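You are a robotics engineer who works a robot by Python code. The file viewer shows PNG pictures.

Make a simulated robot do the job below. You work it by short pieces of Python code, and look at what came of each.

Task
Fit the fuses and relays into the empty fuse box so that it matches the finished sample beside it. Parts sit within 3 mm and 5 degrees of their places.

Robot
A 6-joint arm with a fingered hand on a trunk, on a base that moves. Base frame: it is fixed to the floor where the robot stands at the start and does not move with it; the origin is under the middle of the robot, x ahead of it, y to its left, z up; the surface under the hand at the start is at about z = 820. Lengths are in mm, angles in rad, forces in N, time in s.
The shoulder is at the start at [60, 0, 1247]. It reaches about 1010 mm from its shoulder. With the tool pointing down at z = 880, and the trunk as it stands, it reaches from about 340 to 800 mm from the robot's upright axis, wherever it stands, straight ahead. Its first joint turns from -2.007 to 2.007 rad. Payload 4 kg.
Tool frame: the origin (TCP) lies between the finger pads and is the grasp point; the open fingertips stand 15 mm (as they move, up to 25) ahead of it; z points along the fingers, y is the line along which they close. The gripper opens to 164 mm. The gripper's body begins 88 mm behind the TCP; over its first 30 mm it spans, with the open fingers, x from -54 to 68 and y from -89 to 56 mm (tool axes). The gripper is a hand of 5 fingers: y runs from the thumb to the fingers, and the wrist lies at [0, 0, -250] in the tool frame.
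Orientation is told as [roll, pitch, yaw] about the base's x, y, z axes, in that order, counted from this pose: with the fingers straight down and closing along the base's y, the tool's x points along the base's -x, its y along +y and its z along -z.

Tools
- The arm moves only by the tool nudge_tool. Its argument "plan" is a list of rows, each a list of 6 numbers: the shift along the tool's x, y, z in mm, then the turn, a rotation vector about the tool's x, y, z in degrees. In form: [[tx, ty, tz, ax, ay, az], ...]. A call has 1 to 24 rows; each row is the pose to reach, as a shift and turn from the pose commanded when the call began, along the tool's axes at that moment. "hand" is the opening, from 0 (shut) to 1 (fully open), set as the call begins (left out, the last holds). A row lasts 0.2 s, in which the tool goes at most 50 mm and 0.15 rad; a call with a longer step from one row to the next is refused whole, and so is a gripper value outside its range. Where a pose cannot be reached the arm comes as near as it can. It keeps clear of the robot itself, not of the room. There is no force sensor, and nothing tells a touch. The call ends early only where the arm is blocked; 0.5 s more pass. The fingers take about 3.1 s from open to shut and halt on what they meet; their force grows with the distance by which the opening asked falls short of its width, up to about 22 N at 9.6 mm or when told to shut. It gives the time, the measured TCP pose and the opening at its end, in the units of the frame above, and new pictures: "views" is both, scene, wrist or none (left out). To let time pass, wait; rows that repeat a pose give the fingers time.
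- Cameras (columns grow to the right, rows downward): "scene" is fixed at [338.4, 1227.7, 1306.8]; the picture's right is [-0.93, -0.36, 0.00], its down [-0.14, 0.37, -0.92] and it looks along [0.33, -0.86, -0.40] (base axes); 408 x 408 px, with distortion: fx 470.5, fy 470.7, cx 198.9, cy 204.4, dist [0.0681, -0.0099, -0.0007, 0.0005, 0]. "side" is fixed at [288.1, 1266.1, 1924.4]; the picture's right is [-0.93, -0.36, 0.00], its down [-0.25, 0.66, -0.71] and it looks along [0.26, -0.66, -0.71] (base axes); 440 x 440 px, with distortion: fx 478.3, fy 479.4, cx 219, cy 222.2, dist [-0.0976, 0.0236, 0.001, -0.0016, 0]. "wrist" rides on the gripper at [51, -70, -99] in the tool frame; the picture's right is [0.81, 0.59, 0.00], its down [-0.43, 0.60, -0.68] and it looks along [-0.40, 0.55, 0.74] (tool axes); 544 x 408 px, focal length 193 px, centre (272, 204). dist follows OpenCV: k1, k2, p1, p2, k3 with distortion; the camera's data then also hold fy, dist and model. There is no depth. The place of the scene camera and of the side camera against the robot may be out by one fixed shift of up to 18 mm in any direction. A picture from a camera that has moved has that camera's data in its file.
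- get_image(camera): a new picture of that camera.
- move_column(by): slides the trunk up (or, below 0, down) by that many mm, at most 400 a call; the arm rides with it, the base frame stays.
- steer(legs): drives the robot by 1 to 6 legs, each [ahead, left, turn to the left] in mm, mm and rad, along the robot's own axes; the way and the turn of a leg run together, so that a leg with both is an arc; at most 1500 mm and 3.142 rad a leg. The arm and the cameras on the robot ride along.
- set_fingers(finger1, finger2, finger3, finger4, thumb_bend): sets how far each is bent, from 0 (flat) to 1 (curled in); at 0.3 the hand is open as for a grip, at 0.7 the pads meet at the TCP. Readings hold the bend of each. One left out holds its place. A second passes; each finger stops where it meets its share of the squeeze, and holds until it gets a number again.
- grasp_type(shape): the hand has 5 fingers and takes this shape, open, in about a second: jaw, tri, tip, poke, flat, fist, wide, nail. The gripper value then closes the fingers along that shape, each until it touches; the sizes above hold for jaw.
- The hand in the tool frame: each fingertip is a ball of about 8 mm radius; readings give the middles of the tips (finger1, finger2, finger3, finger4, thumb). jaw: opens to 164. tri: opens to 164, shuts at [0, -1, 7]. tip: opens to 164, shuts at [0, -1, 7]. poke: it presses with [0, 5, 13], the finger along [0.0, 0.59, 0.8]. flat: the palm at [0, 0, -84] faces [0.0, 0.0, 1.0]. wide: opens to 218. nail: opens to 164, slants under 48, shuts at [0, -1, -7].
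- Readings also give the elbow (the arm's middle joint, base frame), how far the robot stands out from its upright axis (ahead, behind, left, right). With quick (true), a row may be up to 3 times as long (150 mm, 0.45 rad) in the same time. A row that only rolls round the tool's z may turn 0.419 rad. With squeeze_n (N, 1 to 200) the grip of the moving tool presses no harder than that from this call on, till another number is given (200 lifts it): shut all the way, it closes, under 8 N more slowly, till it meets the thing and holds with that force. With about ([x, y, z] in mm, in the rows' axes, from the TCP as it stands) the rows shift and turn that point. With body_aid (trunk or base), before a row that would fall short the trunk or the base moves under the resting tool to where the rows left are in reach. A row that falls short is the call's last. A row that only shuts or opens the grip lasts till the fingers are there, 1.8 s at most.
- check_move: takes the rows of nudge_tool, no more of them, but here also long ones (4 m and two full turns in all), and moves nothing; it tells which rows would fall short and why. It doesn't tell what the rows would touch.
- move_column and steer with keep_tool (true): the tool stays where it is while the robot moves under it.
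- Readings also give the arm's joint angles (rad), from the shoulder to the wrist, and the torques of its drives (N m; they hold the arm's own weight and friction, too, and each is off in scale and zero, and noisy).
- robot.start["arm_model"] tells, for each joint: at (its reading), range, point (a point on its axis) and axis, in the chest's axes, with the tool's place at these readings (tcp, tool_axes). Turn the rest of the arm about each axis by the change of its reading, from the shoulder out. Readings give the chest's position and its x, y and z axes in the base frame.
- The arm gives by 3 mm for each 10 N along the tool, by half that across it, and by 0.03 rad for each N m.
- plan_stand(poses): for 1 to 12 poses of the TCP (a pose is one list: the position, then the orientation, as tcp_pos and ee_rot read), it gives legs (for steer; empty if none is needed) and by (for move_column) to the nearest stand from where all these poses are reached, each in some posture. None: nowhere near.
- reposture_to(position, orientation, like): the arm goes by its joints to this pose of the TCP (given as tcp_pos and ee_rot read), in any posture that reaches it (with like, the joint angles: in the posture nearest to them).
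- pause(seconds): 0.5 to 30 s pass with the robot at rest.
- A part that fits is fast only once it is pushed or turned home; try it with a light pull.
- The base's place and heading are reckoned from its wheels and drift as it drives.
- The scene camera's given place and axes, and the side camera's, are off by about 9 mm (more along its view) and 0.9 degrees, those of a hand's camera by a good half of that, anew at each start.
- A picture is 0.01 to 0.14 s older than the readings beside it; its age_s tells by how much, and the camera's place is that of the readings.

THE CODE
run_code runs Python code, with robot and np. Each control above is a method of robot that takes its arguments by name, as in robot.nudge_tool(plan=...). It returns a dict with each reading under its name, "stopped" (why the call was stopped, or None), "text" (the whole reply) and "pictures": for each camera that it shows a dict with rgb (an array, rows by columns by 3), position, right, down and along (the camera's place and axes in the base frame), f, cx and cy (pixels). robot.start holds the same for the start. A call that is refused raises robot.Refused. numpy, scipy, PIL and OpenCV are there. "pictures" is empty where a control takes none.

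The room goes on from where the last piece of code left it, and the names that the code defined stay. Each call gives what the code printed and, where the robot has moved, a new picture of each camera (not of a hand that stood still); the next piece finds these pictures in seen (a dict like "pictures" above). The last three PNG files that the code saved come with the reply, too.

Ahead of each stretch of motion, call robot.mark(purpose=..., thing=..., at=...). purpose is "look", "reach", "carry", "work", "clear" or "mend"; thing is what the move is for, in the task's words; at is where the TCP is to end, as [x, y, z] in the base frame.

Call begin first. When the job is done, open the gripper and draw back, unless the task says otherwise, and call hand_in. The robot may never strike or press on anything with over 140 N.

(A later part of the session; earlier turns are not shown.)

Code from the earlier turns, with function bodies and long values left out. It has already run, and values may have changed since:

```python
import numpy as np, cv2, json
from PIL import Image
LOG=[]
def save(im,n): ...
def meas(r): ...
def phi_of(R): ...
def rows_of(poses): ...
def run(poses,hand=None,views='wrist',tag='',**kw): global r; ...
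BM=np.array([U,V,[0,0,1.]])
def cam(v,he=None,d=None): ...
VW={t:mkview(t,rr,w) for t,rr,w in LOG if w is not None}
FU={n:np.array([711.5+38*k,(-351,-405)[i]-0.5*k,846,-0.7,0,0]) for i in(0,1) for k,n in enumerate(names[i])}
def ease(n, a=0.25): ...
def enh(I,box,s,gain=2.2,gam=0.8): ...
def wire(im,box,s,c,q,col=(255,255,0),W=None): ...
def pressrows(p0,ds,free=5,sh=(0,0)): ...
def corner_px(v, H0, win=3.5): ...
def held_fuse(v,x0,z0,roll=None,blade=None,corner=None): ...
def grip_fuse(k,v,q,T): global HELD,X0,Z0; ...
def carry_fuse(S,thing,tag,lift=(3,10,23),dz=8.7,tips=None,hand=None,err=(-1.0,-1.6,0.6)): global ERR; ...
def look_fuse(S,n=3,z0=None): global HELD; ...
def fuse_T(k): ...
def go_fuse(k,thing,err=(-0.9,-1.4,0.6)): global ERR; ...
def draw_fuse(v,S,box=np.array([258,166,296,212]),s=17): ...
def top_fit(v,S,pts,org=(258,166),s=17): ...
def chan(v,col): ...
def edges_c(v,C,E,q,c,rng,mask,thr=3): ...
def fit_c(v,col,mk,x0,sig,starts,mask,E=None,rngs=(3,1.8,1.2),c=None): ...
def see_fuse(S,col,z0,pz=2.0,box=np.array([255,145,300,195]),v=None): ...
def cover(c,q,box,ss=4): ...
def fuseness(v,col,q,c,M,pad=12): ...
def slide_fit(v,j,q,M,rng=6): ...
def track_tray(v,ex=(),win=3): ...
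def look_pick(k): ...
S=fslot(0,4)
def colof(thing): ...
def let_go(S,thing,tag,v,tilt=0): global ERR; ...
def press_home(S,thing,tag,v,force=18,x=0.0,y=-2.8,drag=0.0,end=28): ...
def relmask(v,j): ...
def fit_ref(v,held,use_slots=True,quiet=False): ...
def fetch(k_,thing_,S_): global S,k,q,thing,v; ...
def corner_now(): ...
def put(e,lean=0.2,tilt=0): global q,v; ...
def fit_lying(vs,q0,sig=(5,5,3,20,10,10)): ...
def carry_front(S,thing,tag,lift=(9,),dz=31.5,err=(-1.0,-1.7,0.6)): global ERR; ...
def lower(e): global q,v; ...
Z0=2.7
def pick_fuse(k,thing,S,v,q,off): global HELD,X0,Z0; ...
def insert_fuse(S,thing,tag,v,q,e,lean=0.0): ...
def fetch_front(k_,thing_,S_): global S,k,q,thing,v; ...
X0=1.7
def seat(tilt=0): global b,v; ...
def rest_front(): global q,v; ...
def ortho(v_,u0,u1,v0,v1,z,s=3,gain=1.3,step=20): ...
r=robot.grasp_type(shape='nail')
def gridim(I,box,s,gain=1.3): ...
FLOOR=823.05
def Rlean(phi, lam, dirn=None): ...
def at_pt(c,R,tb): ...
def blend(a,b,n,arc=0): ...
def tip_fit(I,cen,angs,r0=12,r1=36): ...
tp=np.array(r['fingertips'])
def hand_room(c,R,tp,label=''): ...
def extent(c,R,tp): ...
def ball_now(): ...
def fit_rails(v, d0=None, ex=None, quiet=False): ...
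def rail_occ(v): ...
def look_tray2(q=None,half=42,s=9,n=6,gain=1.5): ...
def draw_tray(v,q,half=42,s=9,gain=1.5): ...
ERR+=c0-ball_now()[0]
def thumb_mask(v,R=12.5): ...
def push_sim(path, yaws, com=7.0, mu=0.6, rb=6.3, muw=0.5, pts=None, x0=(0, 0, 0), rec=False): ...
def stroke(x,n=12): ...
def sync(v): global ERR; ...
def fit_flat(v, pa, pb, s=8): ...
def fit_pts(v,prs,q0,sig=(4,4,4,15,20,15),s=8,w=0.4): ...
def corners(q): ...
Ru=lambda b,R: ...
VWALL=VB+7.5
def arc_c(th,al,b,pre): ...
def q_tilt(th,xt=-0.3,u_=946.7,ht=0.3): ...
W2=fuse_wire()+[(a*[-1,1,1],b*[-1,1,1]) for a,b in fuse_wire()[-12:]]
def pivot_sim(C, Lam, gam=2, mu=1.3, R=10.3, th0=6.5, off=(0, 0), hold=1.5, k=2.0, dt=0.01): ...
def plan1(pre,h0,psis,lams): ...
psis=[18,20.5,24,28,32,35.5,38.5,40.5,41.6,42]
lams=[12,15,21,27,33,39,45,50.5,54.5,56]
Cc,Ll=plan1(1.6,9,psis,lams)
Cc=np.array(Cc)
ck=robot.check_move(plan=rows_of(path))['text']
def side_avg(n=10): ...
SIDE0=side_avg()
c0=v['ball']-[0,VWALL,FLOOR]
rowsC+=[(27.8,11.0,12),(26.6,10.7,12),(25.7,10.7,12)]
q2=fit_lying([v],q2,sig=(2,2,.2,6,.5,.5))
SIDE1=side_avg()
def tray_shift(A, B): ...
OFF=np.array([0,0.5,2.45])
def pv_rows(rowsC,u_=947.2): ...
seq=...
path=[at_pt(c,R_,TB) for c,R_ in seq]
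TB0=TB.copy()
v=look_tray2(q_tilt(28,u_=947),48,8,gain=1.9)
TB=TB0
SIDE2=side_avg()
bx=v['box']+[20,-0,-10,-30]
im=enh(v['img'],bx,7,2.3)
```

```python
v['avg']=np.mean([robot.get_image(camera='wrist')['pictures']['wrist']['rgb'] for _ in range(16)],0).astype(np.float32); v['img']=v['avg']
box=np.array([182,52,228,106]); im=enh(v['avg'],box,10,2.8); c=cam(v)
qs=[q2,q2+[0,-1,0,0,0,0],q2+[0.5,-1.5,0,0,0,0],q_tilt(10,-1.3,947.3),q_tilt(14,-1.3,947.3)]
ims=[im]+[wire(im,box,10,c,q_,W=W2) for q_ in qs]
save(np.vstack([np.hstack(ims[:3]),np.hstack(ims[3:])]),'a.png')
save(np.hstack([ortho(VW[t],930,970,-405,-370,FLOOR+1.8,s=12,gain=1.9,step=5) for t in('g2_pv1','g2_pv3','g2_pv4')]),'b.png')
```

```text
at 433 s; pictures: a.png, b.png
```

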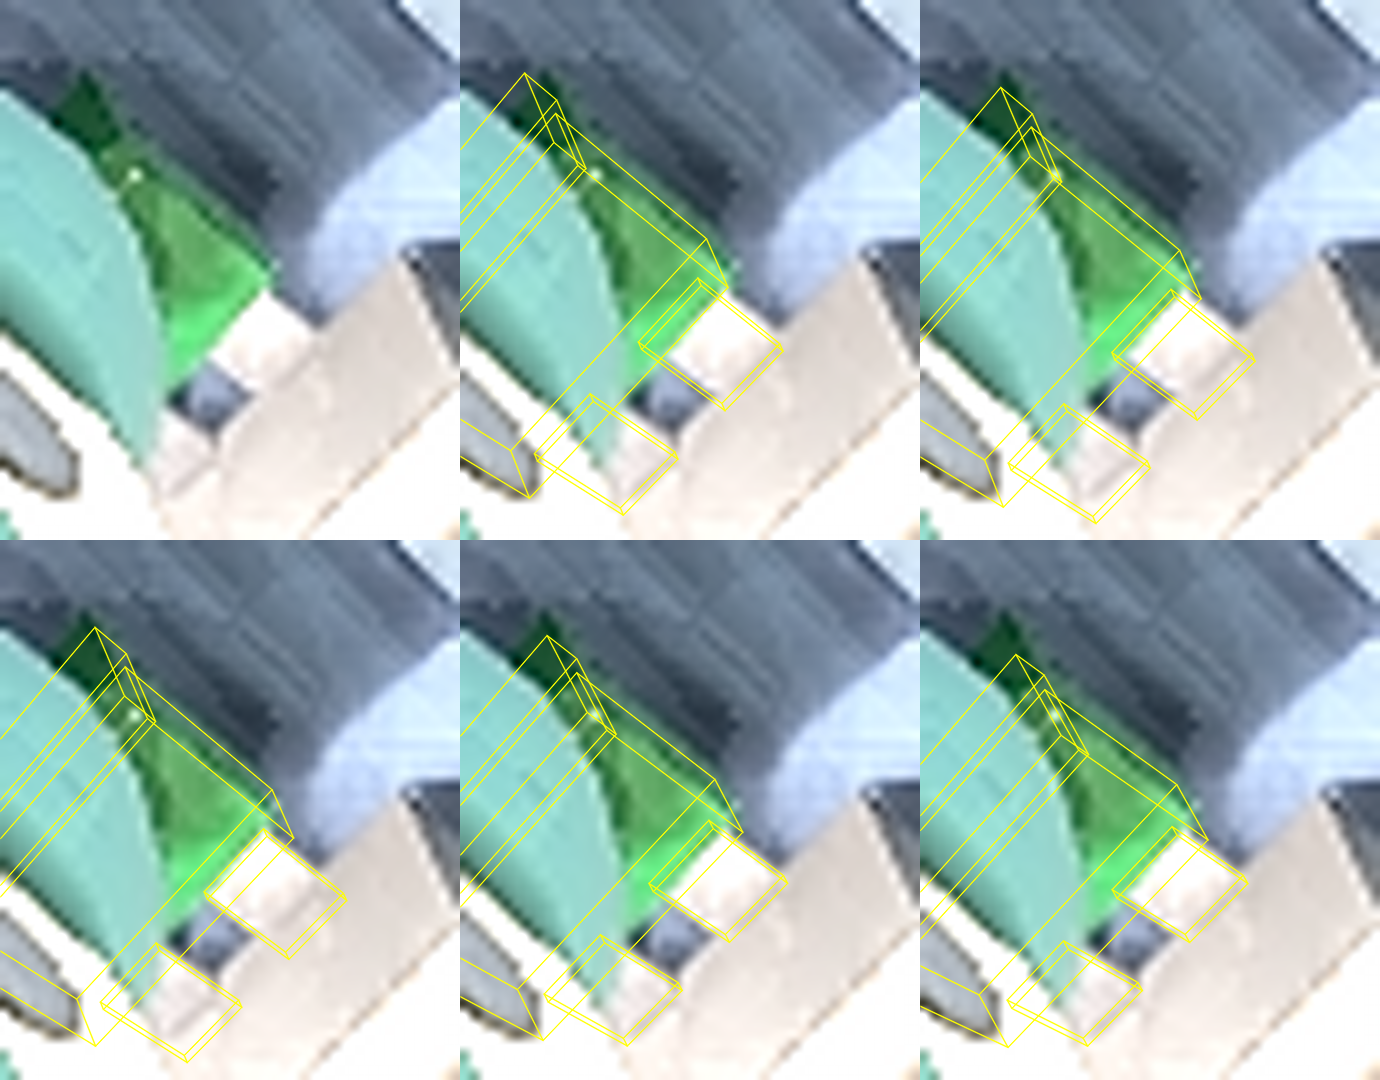

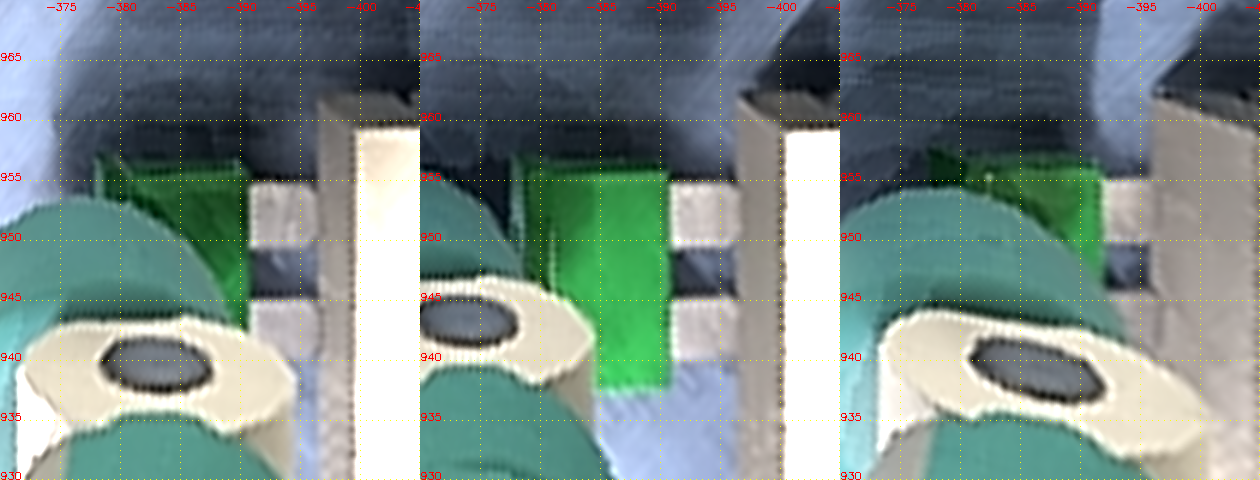

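```python
rowsC=[(23,13.2,34),(25.5,12.8,28),(27,11.8,21),(27.6,10.6,15),(27.2,9.9,12),(24.8,9.8,12),(22.2,9.7,12),(22.0,9.4,12),(22.0,7,12),(22.0,4.5,12),(22.0,3.3,12),(22.0,4.5,12),(22.0,6.5,12),(22.0,8.3,12),(21.9,9.8,12),(21.6,11.2,13.5),(21.1,12.5,17),(20.5,13.6,21.5),(20,14.4,26),(19.7,14.8,29)]
seq=pv_rows(rowsC,947.6); path=[at_pt(c,R_,TB) for c,R_ in seq]; print(min(extent(c,R_,tp)[0] for c,R_ in seq),max(extent(c,R_,tp)[1] for c,R_ in seq),min(extent(c,R_,tp)[2] for c,R_ in seq))
robot.mark(purpose="mend",thing="green fuse: tip it up against the rail",at=[float(x) for x in path[-1][0]])
def look_pv(th):
    global TB,v
    TB0=TB.copy(); TB=np.array(r['fingertips'][4],float)+[0,0,2.5]
    v=look_tray2(q_tilt(th,u_=947.5),48,8,gain=1.9,n=10); print('true centre',v['ball']-[0,VWALL,FLOOR]); TB=TB0; print('tray',tray_shift(SIDE1,side_avg()))
run(path[:11],tag='g2_pv5'); look_pv(7); save(np.array(Image.open('a.png')),'b.png')
run(path[11:],tag='g2_pv6'); look_pv(45)
```

```text
-496.3224648250391 1071.646287414269 15.452878047995341
g2_pv5 t 435.5 stop None uvz [ 946.69 -453.43  853.1 ] err [-1.52 -0.73  2.06] rot [ 0.65 -0.08 -0.22] w 108.9
 rails: n 84 22 9 d [1.28 1.24 0.64] [-0.   -0.03  0.58] sig [0.1  0.06 0.17] rms 0.08 err [-0.16  0.13  3.08] [ 0.56 -0.12  0.42]
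 ball [ 948.28 -372.19  830.41] h 7.4 tip [ -0.3 -83.5   4.8] tq [1.3, -25.69, 0.34, -9.4, -0.61, -0.26, -0.01]
true centre [948.28  24.11   7.36]
tray 0.0060992786
g2_pv6 t 437.9 stop None uvz [ 947.18 -446.17  886.2 ] err [-0.05 -1.45  1.3 ] rot [-0.28 -0.19 -0.15] w 108.4
 rails: n 80 20 9 d [0.49 1.52 0.28] [-0.    0.04  0.59] sig [0.1  0.09 0.15] rms 0.07 err [-0.23  0.43  1.9 ] [-0.29 -0.13  0.46]
 ball [ 948.78 -376.25  840.09] h 17.0 tip [  0.2 -82.2   5. ] tq [0.71, -26.99, 0.35, -9.94, -0.45, 0.17, -0.06]
true centre [948.78  20.05  17.04]
tray 0.06511426
at 438 s; pictures: scene, wrist, side, b.png, a.png
```

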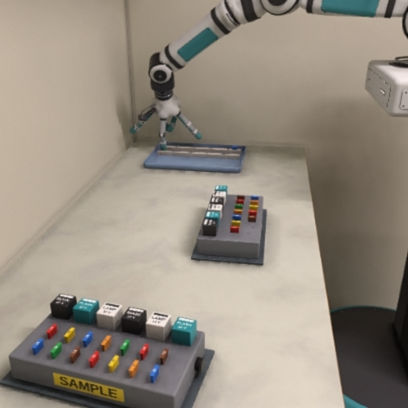

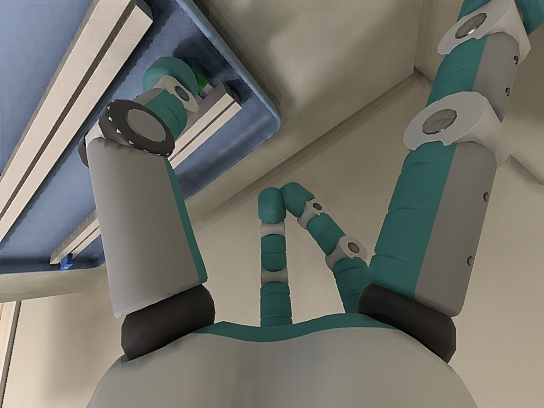

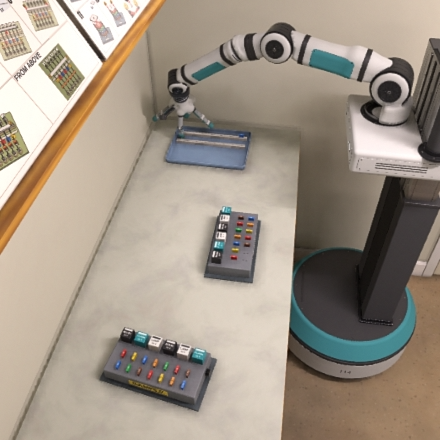

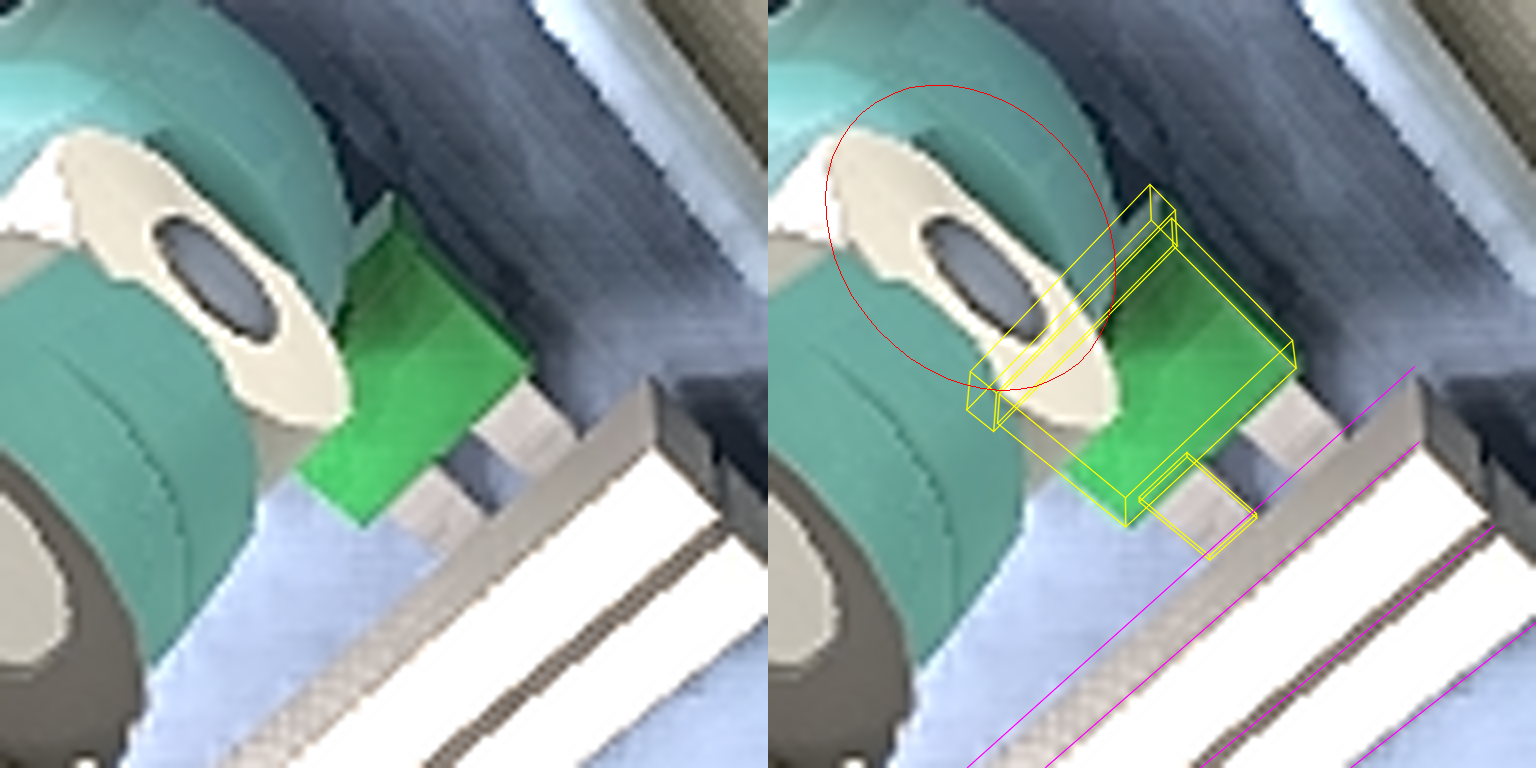

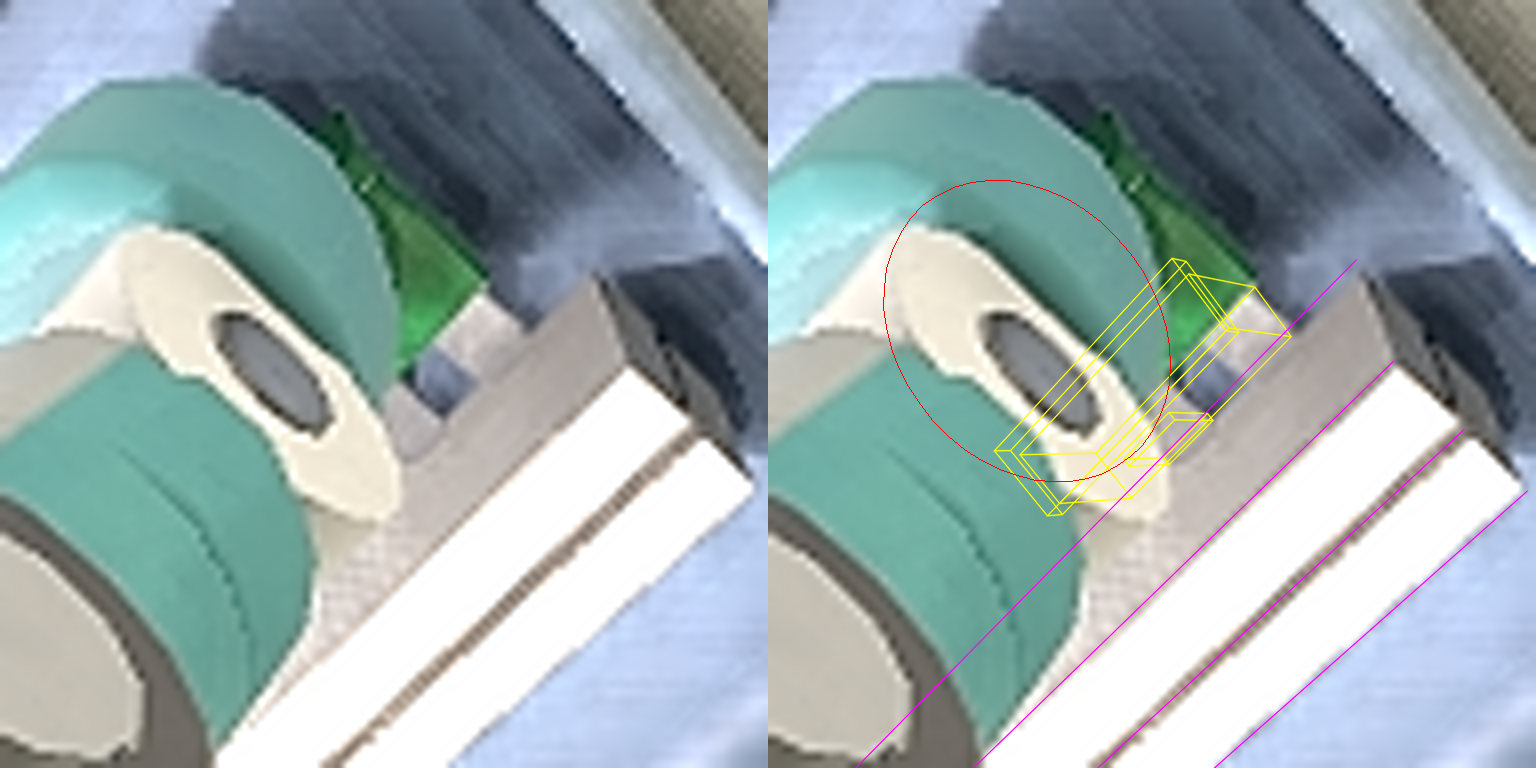

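```python
from PIL import Image
for cn,fn in (('wrist','a.png'),('side','b.png'),('scene','c.png')):
    im=np.mean([robot.get_image(camera=cn)['pictures'][cn]['rgb'] for _ in range(4)],0).astype(np.uint8)
    Image.fromarray(cv2.resize(im,None,fx=2,fy=2,interpolation=cv2.INTER_CUBIC)).save(fn)
import os; print(os.getcwd())
print([ (k,np.round(v,1)) for k,v in FU.items() if k in('b1','g2')])
print(robot.start['text'][:3000])
```

```text
/workdir/runs/start0
[('b1', array([ 712.3, -401.9,  847.4,   -0.6,    0. ,    0. ]))]
time: 0.0
tcp_pos: [494.9, -157.9, 1160.1]
ee_rot: [0.0, 0.002, 0.001]
gripper_width: 164.0
shape: jaw
bend: [0.3, 0.3, 0.3, 0.3, 0.3]
fingertips: [[84.8, -28.1, 7.4], [53.5, 72.2, 7.1], [-52.5, 72.8, 6.5], [-85.7, -28.5, 7.0], [0.1, -90.1, 6.9]]
joint angles: [0.351, 0.164, 0.0, 1.957, 0.0, 1.021, -1.922]
joint torques: [0.34, -13.46, 0.38, -9.78, -0.11, 0.04, 0.01]
elbow: [149.8, -30.2, 1589.7]
trunk travel left (down, up): [-775.0, 215.0]
robot x, y, heading: [-1.2, -0.6, -0.001]
stands out: [591.0, 308.0, 308.0, 308.0]
chest position: [2.0, -0.6, 1246.7]
chest axes: [[1.0, 0.0, -0.001], [0.0, 1.0, -0.0004], [0.001, 0.0004, 1.0]]
at 438 s; pictures: a.png, b.png, c.png
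```

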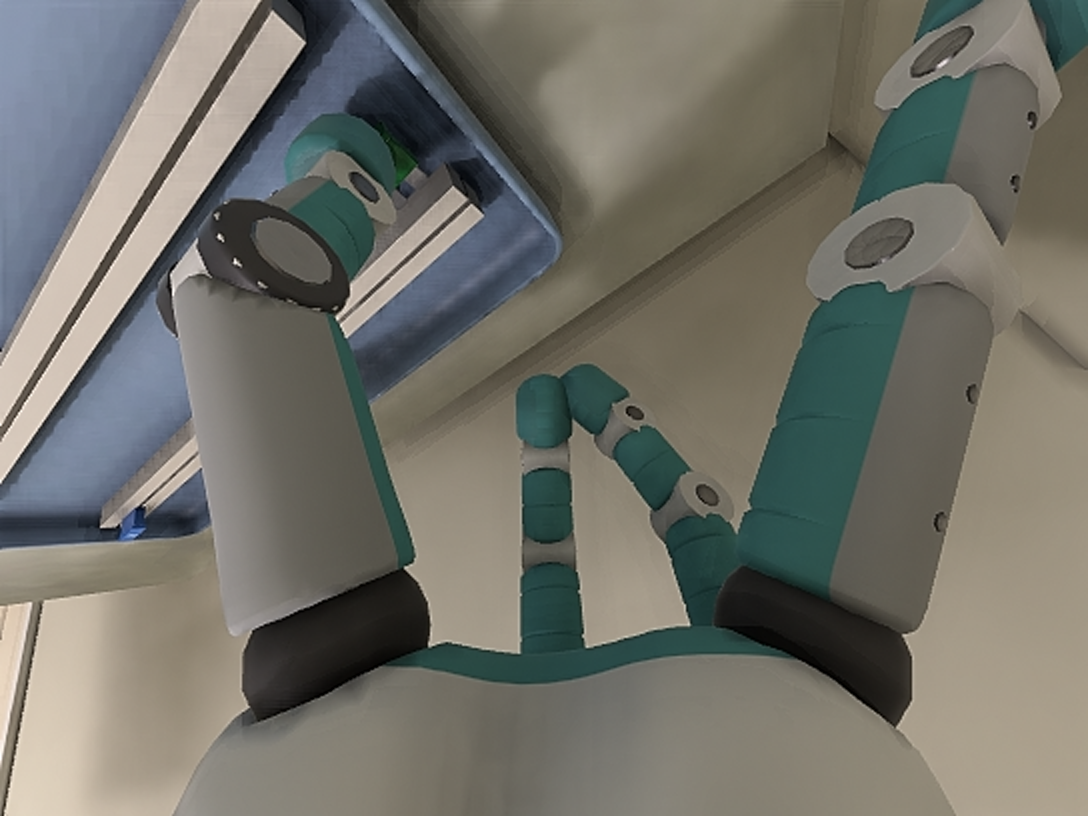

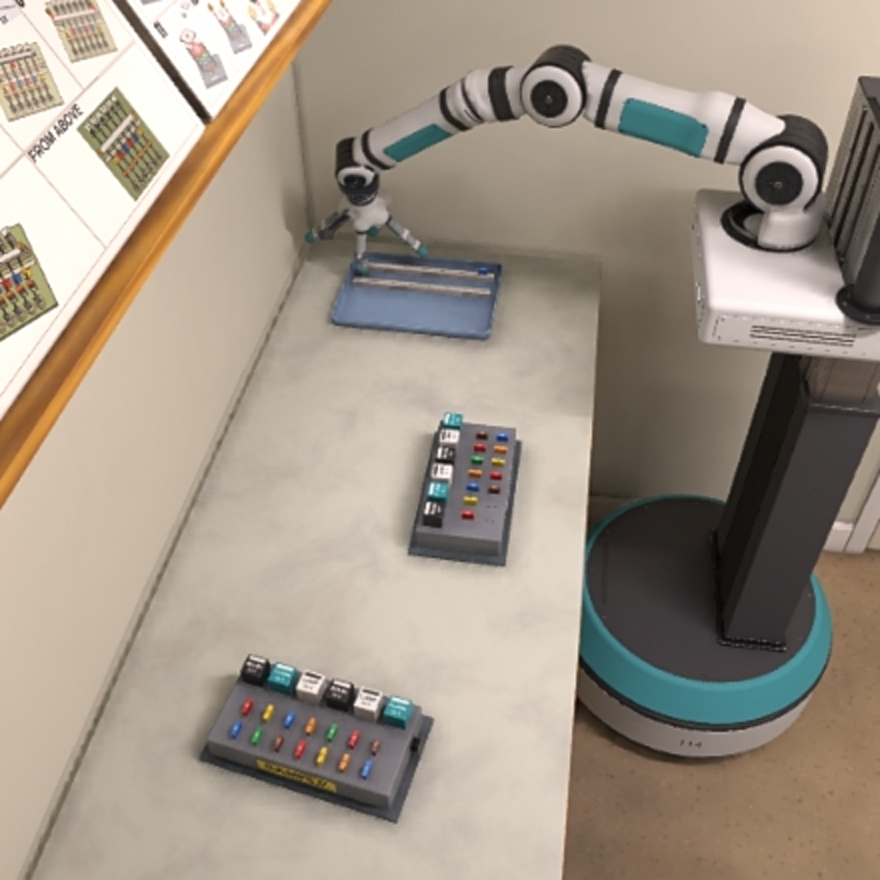

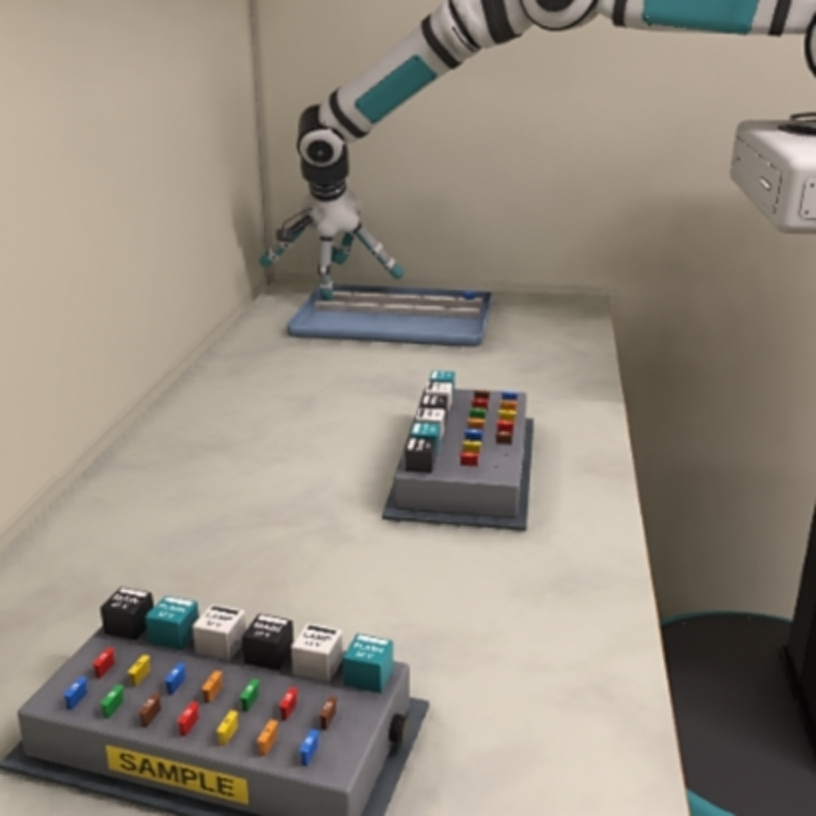

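```python
i0=max(i for i,l in enumerate(LOG) if l[0].startswith('g2') or 'F13' in l[0]) if False else len(LOG)-48
for i,(tg,rr,pic) in list(enumerate(LOG))[i0:]:
    p,R=meas(rr); 
    print(i,tg,rr['time'],rr['shape'],np.round(BM@p,1),'th',rr['fingertips'][4],'f2',rr['fingertips'][1],'b',rr['bend'], 'ball' ,np.round(VW[tg]['ball']-[0,VWALL,FLOOR],1) if tg in VW and 'ball' in VW[tg] else '')
print(TB,ERR)
```

```text
160 y1_l 335.2 tri [ 825.  -404.9  864.1] th [-0.5, -8.2, 5.7] f2 [6.7, 8.2, 5.4] b [0.17, 0.7, 0.69, 0.17, 0.68] ball 
161 y1_t 339.5 tri [624.6 143.5 911.3] th [0.3, -7.2, 4.7] f2 [6.4, 6.6, 5.1] b [0.27, 0.7, 0.7, 0.27, 0.68] ball 
162 y1_tf 340.4 fingers [624.8 143.6 911.3] th [0.3, -7.2, 4.7] f2 [6.4, 6.6, 5.1] b [0.09, 0.7, 0.7, 0.27, 0.69] ball 
163 y1_p 341.5 fingers [624.1 144.9 889.6] th [0.3, -7.2, 4.7] f2 [6.4, 6.6, 5.1] b [0.1, 0.7, 0.7, 0.27, 0.69] ball 
164 y1_i 343.0 fingers [624.7 145.4 880. ] th [0.3, -7.2, 4.7] f2 [6.4, 6.6, 5.1] b [0.1, 0.71, 0.7, 0.27, 0.69] ball 
165 y1_r 344.2 tri [623.8 141.7 900.3] th [0.5, -13.6, 6.5] f2 [7.8, 10.9, 5.5] b [0.07, 0.68, 0.68, 0.21, 0.66] ball 
166 y1_pr 346.7 tri [625.5 146.5 890. ] th [0.4, -1.2, 4.9] f2 [4.7, 9.0, 11.0] b [0.13, 0.65, 0.68, 0.12, 0.7] ball 
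167 y1_u 347.8 tri [624.  144.1 908.2] th [-0.6, -14.4, 5.5] f2 [8.9, 13.0, 7.4] b [0.1, 0.66, 0.65, 0.1, 0.67] ball 
168 r2_g 352.7 tri [ 900.8 -351.   851.5] th [-0.2, -18.3, 5.3] f2 [10.9, 14.7, 7.4] b [0.0, 0.65, 0.64, 0.0, 0.64] ball 
169 r2_l 354.8 tri [ 900.8 -349.4  865.3] th [0.1, -9.6, 6.4] f2 [6.7, 7.0, 6.2] b [0.17, 0.69, 0.69, 0.21, 0.68] ball 
170 r2_t 359.7 tri [626.5 171.6 911.3] th [-0.1, -8.3, 4.6] f2 [6.0, 6.5, 5.3] b [0.17, 0.7, 0.7, 0.27, 0.68] ball 
171 r2_tf 360.6 fingers [626.5 171.7 911.3] th [-0.1, -8.3, 4.6] f2 [6.0, 6.5, 5.3] b [0.12, 0.71, 0.71, 0.27, 0.68] ball 
172 r2_p 361.9 fingers [625.5 172.3 890.7] th [-0.1, -8.3, 4.6] f2 [6.0, 6.5, 5.3] b [0.1, 0.71, 0.71, 0.27, 0.68] ball 
173 r2_i 363.6 fingers [625.3 171.9 880.4] th [-0.1, -8.3, 4.6] f2 [7.0, 4.9, 5.0] b [0.1, 0.71, 0.71, 0.27, 0.68] ball 
174 r2_r 364.8 tri [623.6 170.7 902.2] th [-0.2, -14.1, 5.1] f2 [9.0, 11.1, 4.4] b [0.09, 0.68, 0.68, 0.2, 0.66] ball 
175 r2_pr 367.1 tri [623.3 172.4 890.5] th [-0.4, -1.4, 5.3] f2 [5.6, 8.2, 9.4] b [0.13, 0.67, 0.67, 0.11, 0.7] ball 
176 r2_u 368.2 tri [623.6 170.4 906.6] th [-0.1, -14.9, 6.5] f2 [10.0, 12.7, 6.9] b [0.09, 0.66, 0.65, 0.08, 0.66] ball 
177 n2_g 372.8 tri [ 827.  -351.4  852. ] th [-0.7, -18.8, 7.0] f2 [10.7, 15.4, 6.8] b [0.0, 0.65, 0.64, 0.0, 0.65] ball 
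178 n2_g2 373.3 tri [ 825.7 -349.7  850.6] th [-0.7, -18.8, 7.0] f2 [10.7, 15.4, 6.8] b [0.0, 0.65, 0.64, 0.0, 0.65] ball 
179 n2_l 375.0 tri [ 824.9 -349.4  863.9] th [-0.2, -7.4, 5.6] f2 [7.2, 8.9, 6.1] b [0.16, 0.69, 0.69, 0.16, 0.69] ball 
180 n2_t 379.3 tri [626.  199.4 911.2] th [-0.3, -7.2, 5.5] f2 [6.1, 7.1, 5.5] b [0.27, 0.7, 0.7, 0.27, 0.69] ball 
181 n2_tf 380.2 fingers [626.  199.5 911.3] th [-0.3, -7.2, 5.5] f2 [6.1, 7.1, 5.5] b [0.1, 0.7, 0.7, 0.27, 0.69] ball 
182 n2_p 381.3 fingers [625.2 201.  887.1] th [-0.3, -7.2, 5.5] f2 [6.1, 7.1, 5.5] b [0.03, 0.7, 0.7, 0.27, 0.69] ball 
183 n2_i 382.8 fingers [624.6 199.7 880.4] th [-0.3, -7.2, 5.5] f2 [6.1, 7.1, 5.5] b [0.03, 0.7, 0.7, 0.27, 0.69] ball 
184 n2_r 384.1 tri [623.4 197.8 901.2] th [0.0, -13.2, 5.2] f2 [10.0, 10.1, 5.6] b [0.02, 0.68, 0.68, 0.21, 0.66] ball 
185 n2_pr 386.5 tri [623.8 204.3 891. ] th [0.2, -1.7, 4.8] f2 [6.0, 7.6, 11.3] b [0.13, 0.66, 0.67, 0.14, 0.7] ball 
186 n2_u 387.6 tri [623.1 199.3 905.1] th [0.1, -19.1, 7.0] f2 [10.9, 15.8, 7.0] b [0.0, 0.65, 0.65, 0.0, 0.65] ball 
187 g2_up 388.5 tri [633.1 184.9 935.2] th [0.1, -19.1, 7.0] f2 [10.9, 15.8, 7.0] b [0.0, 0.65, 0.65, 0.0, 0.65] ball 
188 g2_h 394.1 nail [ 925.8 -372.7  861.3] th [-0.1, -17.5, -7.1] f2 [9.5, 13.5, -8.2] b [0.0, 0.71, 0.71, 0.0, 0.59] ball 
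189 g2_h2 395.8 nail [ 984.9 -393.   879.6] th [-0.1, -17.5, -7.1] f2 [9.5, 13.5, -8.2] b [0.0, 0.71, 0.71, 0.0, 0.6] ball 
190 g2_th 397.0 fingers [ 985.3 -393.2  880. ] th [-0.1, -57.1, 1.7] f2 [9.5, 13.5, -8.2] b [0.0, 0.71, 0.71, 0.0, 0.37] ball 
191 g2_h3 398.7 fingers [ 930.  -360.   868.8] th [-0.3, -56.1, 2.6] f2 [9.5, 13.5, -8.2] b [0.0, 0.71, 0.71, 0.0, 0.38] ball 
192 g2_f 399.9 fingers [ 930.  -360.2  868.6] th [-0.3, -15.4, 0.3] f2 [30.1, 41.4, 5.8] b [0.0, 0.49, 0.7, 0.0, 0.63] ball 
193 g2_f2 401.2 fingers [ 930.1 -360.1  868.7] th [0.1, -82.3, 6.2] f2 [23.1, 31.4, 11.3] b [0.0, 0.54, 0.64, 0.0, 0.37] ball 
194 g2_f3 402.5 fingers [ 930.1 -360.1  868.7] th [-0.2, -82.8, 5.7] f2 [7.8, 9.4, 5.6] b [0.0, 0.69, 0.73, 0.0, 0.37] ball 
195 g2_a 405.2 fingers [ 980.1 -417.9  886.8] th [-0.2, -82.8, 5.7] f2 [6.1, 6.9, 6.5] b [0.0, 0.7, 0.73, 0.0, 0.37] ball [925.1  24.4  21. ]
196 g2_tw 408.9 fingers [ 880.7 -435.9  880.1] th [-0.3, -78.5, 7.8] f2 [6.1, 6.9, 6.5] b [0.0, 0.7, 0.73, 0.0, 0.42] ball [921.8  13.5  15.6]
197 g2_dr 412.3 fingers [ 869.1 -454.2  867.6] th [-0.2, -83.1, 6.1] f2 [6.1, 6.9, 6.5] b [0.0, 0.7, 0.73, 0.0, 0.37] ball [868.9  26.5  21.4]
198 g2_dr2 415.7 fingers [ 868.2 -453.1  864.8] th [-0.2, -83.1, 6.1] f2 [6.1, 6.9, 6.5] b [0.0, 0.7, 0.73, 0.0, 0.37] ball [868.8  26.5  19.8]
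199 g2_pu1 417.8 fingers [ 901.1 -451.3  857.4] th [-0.2, -83.1, 6.1] f2 [6.1, 6.9, 6.5] b [0.0, 0.7, 0.73, 0.0, 0.37] ball [901.5  27.1  11.2]
200 g2_pu2 419.5 fingers [ 930.2 -450.7  855.3] th [-0.2, -83.1, 6.1] f2 [6.1, 6.9, 6.5] b [0.0, 0.7, 0.73, 0.0, 0.37] ball [929.4  28.   10.4]
201 g2_pu3 421.2 fingers [ 946.1 -451.4  855.9] th [-0.2, -83.1, 6.1] f2 [6.1, 6.9, 6.5] b [0.0, 0.7, 0.73, 0.0, 0.36] ball [947.4  28.8  10.8]
202 g2_pv1 423.5 fingers [ 945.7 -458.1  863.5] th [-0.2, -83.1, 6.1] f2 [6.1, 6.9, 6.5] b [0.0, 0.7, 0.73, 0.0, 0.37] ball [947.1  19.1  19.2]
203 g2_pv2 427.3 fingers [ 943.1 -417.5  914.5] th [-0.2, -83.1, 6.1] f2 [6.1, 6.9, 6.5] b [0.0, 0.7, 0.73, 0.0, 0.37] ball [946.6  21.8  18.1]
204 g2_pv3 430.7 fingers [ 946.1 -452.1  855.8] th [-0.8, -86.1, 6.3] f2 [6.1, 6.9, 6.5] b [0.0, 0.7, 0.73, 0.0, 0.35] ball [946.6  28.   10.3]
205 g2_pv4 432.8 fingers [ 945.3 -437.2  894.2] th [0.4, -82.9, 6.1] f2 [6.1, 6.9, 6.5] b [0.0, 0.7, 0.73, 0.0, 0.37] ball [947.8  21.   13.8]
206 g2_pv5 435.5 fingers [ 946.7 -453.4  853.1] th [-0.3, -83.5, 4.8] f2 [6.1, 6.9, 6.5] b [0.0, 0.7, 0.73, 0.0, 0.37] ball [948.3  24.1   7.4]
207 g2_pv6 437.9 fingers [ 947.2 -446.2  886.2] th [0.2, -82.2, 5.0] f2 [6.1, 6.9, 6.5] b [0.0, 0.7, 0.73, 0.0, 0.36] ball [948.8  20.1  17. ]
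[ -0.2 -83.1   6.1] [-1.42 -1.11  0.99]
at 438 s; pictures: none, as the robot has not moved
```

```python
def crop(i,box,s,gain=1.3):
    tg=LOG[i][0]; im=VW[tg].get('avg',VW[tg]['img']) if tg in VW else LOG[i][2]['rgb']
    o=enh(im,np.array(box),s,gain); o=np.ascontiguousarray(o); cv2.putText(o,tg,(5,20),0,0.6,(255,255,0),2); return o
bx=(130,40,250,130)
save(np.vstack([np.hstack([crop(i,bx,5) for i in row]) for row in ((199,200,201),(202,203,204),(205,206,207))]),'a.png')
save(np.hstack([crop(i,(180,130,380,330),4,1.0) for i in (188,189)]),'b.png')
save(np.hstack([crop(i,(100,40,380,330),3,1.0) for i in (190,192)]),'c.png')
```

```text
Traceback (most recent call last):
  File "code229", line 6, in <module>
    save(np.hstack([crop(i,(180,130,380,330),4,1.0) for i in (188,189)]),'b.png')
                    ~~~~^^^^^^^^^^^^^^^^^^^^^^^^^^^
  File "code229", line 2, in crop
    tg=LOG[i][0]; im=VW[tg].get('avg',VW[tg]['img']) if tg in VW else LOG[i][2]['rgb']
                                                                      ~~~~~~~~~^^^^^^^
TypeError: 'NoneType' object is not subscriptable
at 438 s; pictures: a.png
```

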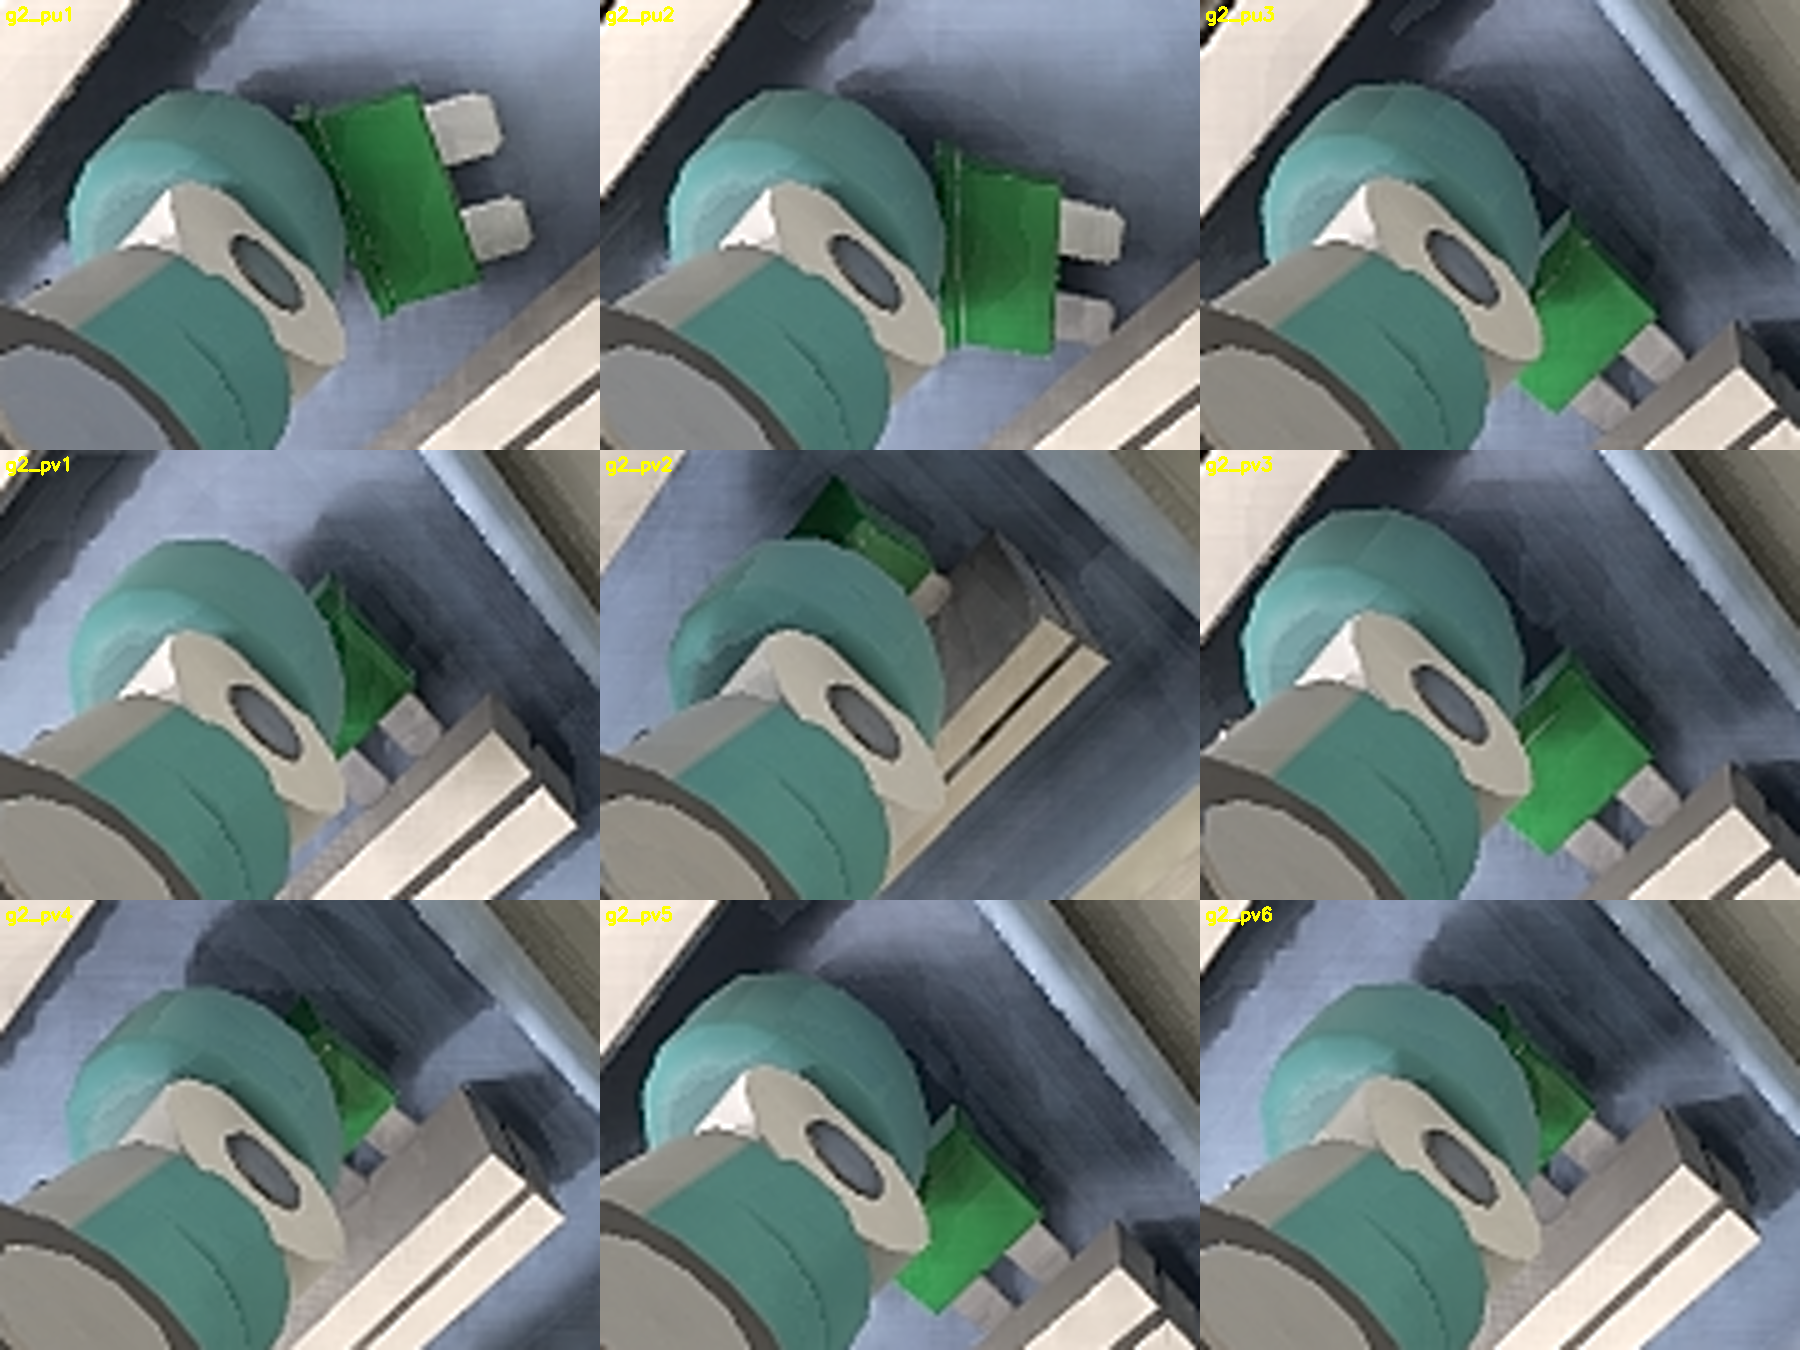

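```python
print([(i,LOG[i][2] is not None) for i in range(186,196)])
ok=[i for i in range(186,196) if LOG[i][2] is not None]
save(np.hstack([crop(i,(190,130,370,330),5,1.0) for i in ok[:2]]),'b.png')
save(np.hstack([crop(i,(100,40,380,330),3,1.0) for i in (190,192)]),'c.png')
for i in (188,190,192,193): print(LOG[i][1]['fingertips'])
```

```text
[(186, True), (187, False), (188, True), (189, False), (190, True), (191, False), (192, True), (193, True), (194, True), (195, True)]
[[113.3, -36.7, -11.8], [9.5, 13.5, -8.2], [-10.4, 14.0, -7.8], [-112.4, -37.1, -10.5], [-0.1, -17.5, -7.1]]
[[113.3, -36.7, -11.8], [9.5, 13.5, -8.2], [-10.4, 14.0, -7.8], [-112.4, -37.1, -10.5], [-0.1, -57.1, 1.7]]
[[113.3, -36.7, -11.8], [30.1, 41.4, 5.8], [-7.6, 11.5, -0.5], [-112.4, -37.1, -10.5], [-0.3, -15.4, 0.3]]
[[113.3, -36.7, -11.8], [23.1, 31.4, 11.3], [-12.3, 15.5, 6.1], [-112.4, -37.1, -10.5], [0.1, -82.3, 6.2]]
at 438 s; pictures: b.png, c.png
```

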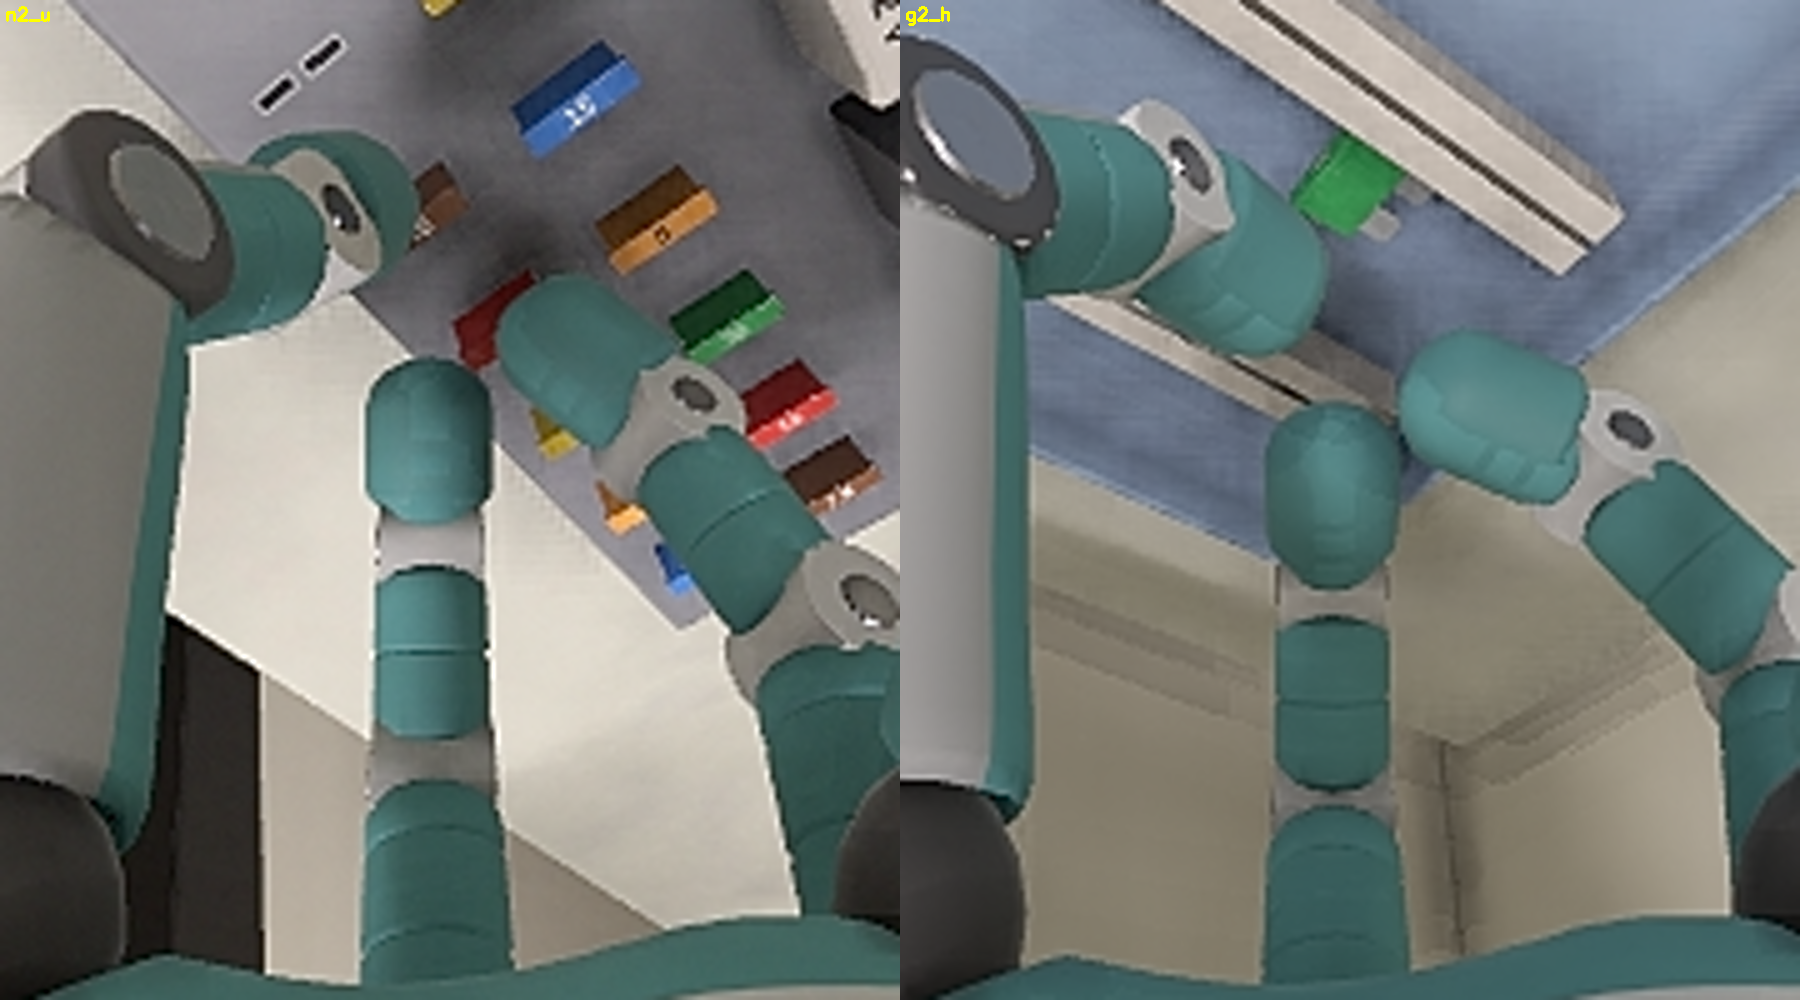

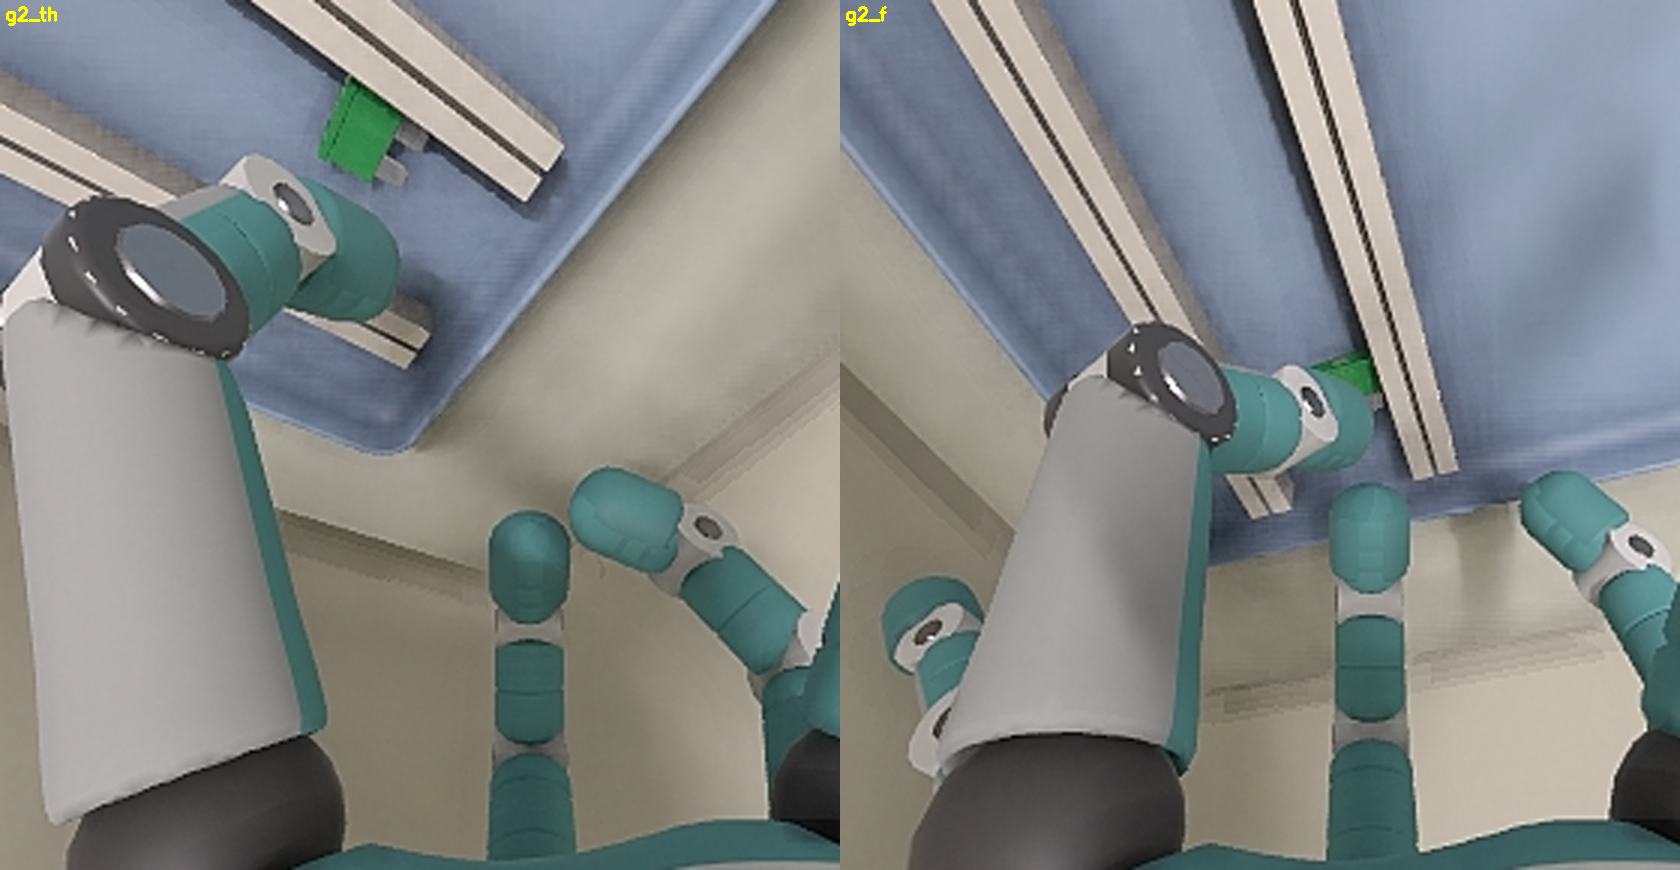

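```python
print('X0,Z0',X0,Z0,'S',S, 'fuse_T',fuse_T('b1'),FU['b1'])
save(np.vstack([np.hstack([crop(i,(110,10,270,150),4) for i in row]) for row in ((195,196),(197,198))]),'a.png')
for i in (195,196,197,198): 
    v_=VW[LOG[i][0]]; print(i,v_['ball'],phi_of(LOG[i][1]['cmd'][1]))
```

```text
X0,Z0 1.0657822069059928 2.324987346266348 S [626.14 200.42 877.43  -0.27   0.     0.  ] fuse_T [ 711.6  -403.11  851.73] [ 712.3  -401.91  847.43   -0.55    0.      0.  ]
195 [ 925.15 -371.94  844.05] -40.0
196 [ 921.83 -382.85  838.62] -130.0
197 [ 868.91 -369.85  844.5 ] -89.99999999999999
198 [ 868.82 -369.81  842.83] -89.99999999999999
at 438 s; pictures: a.png
```

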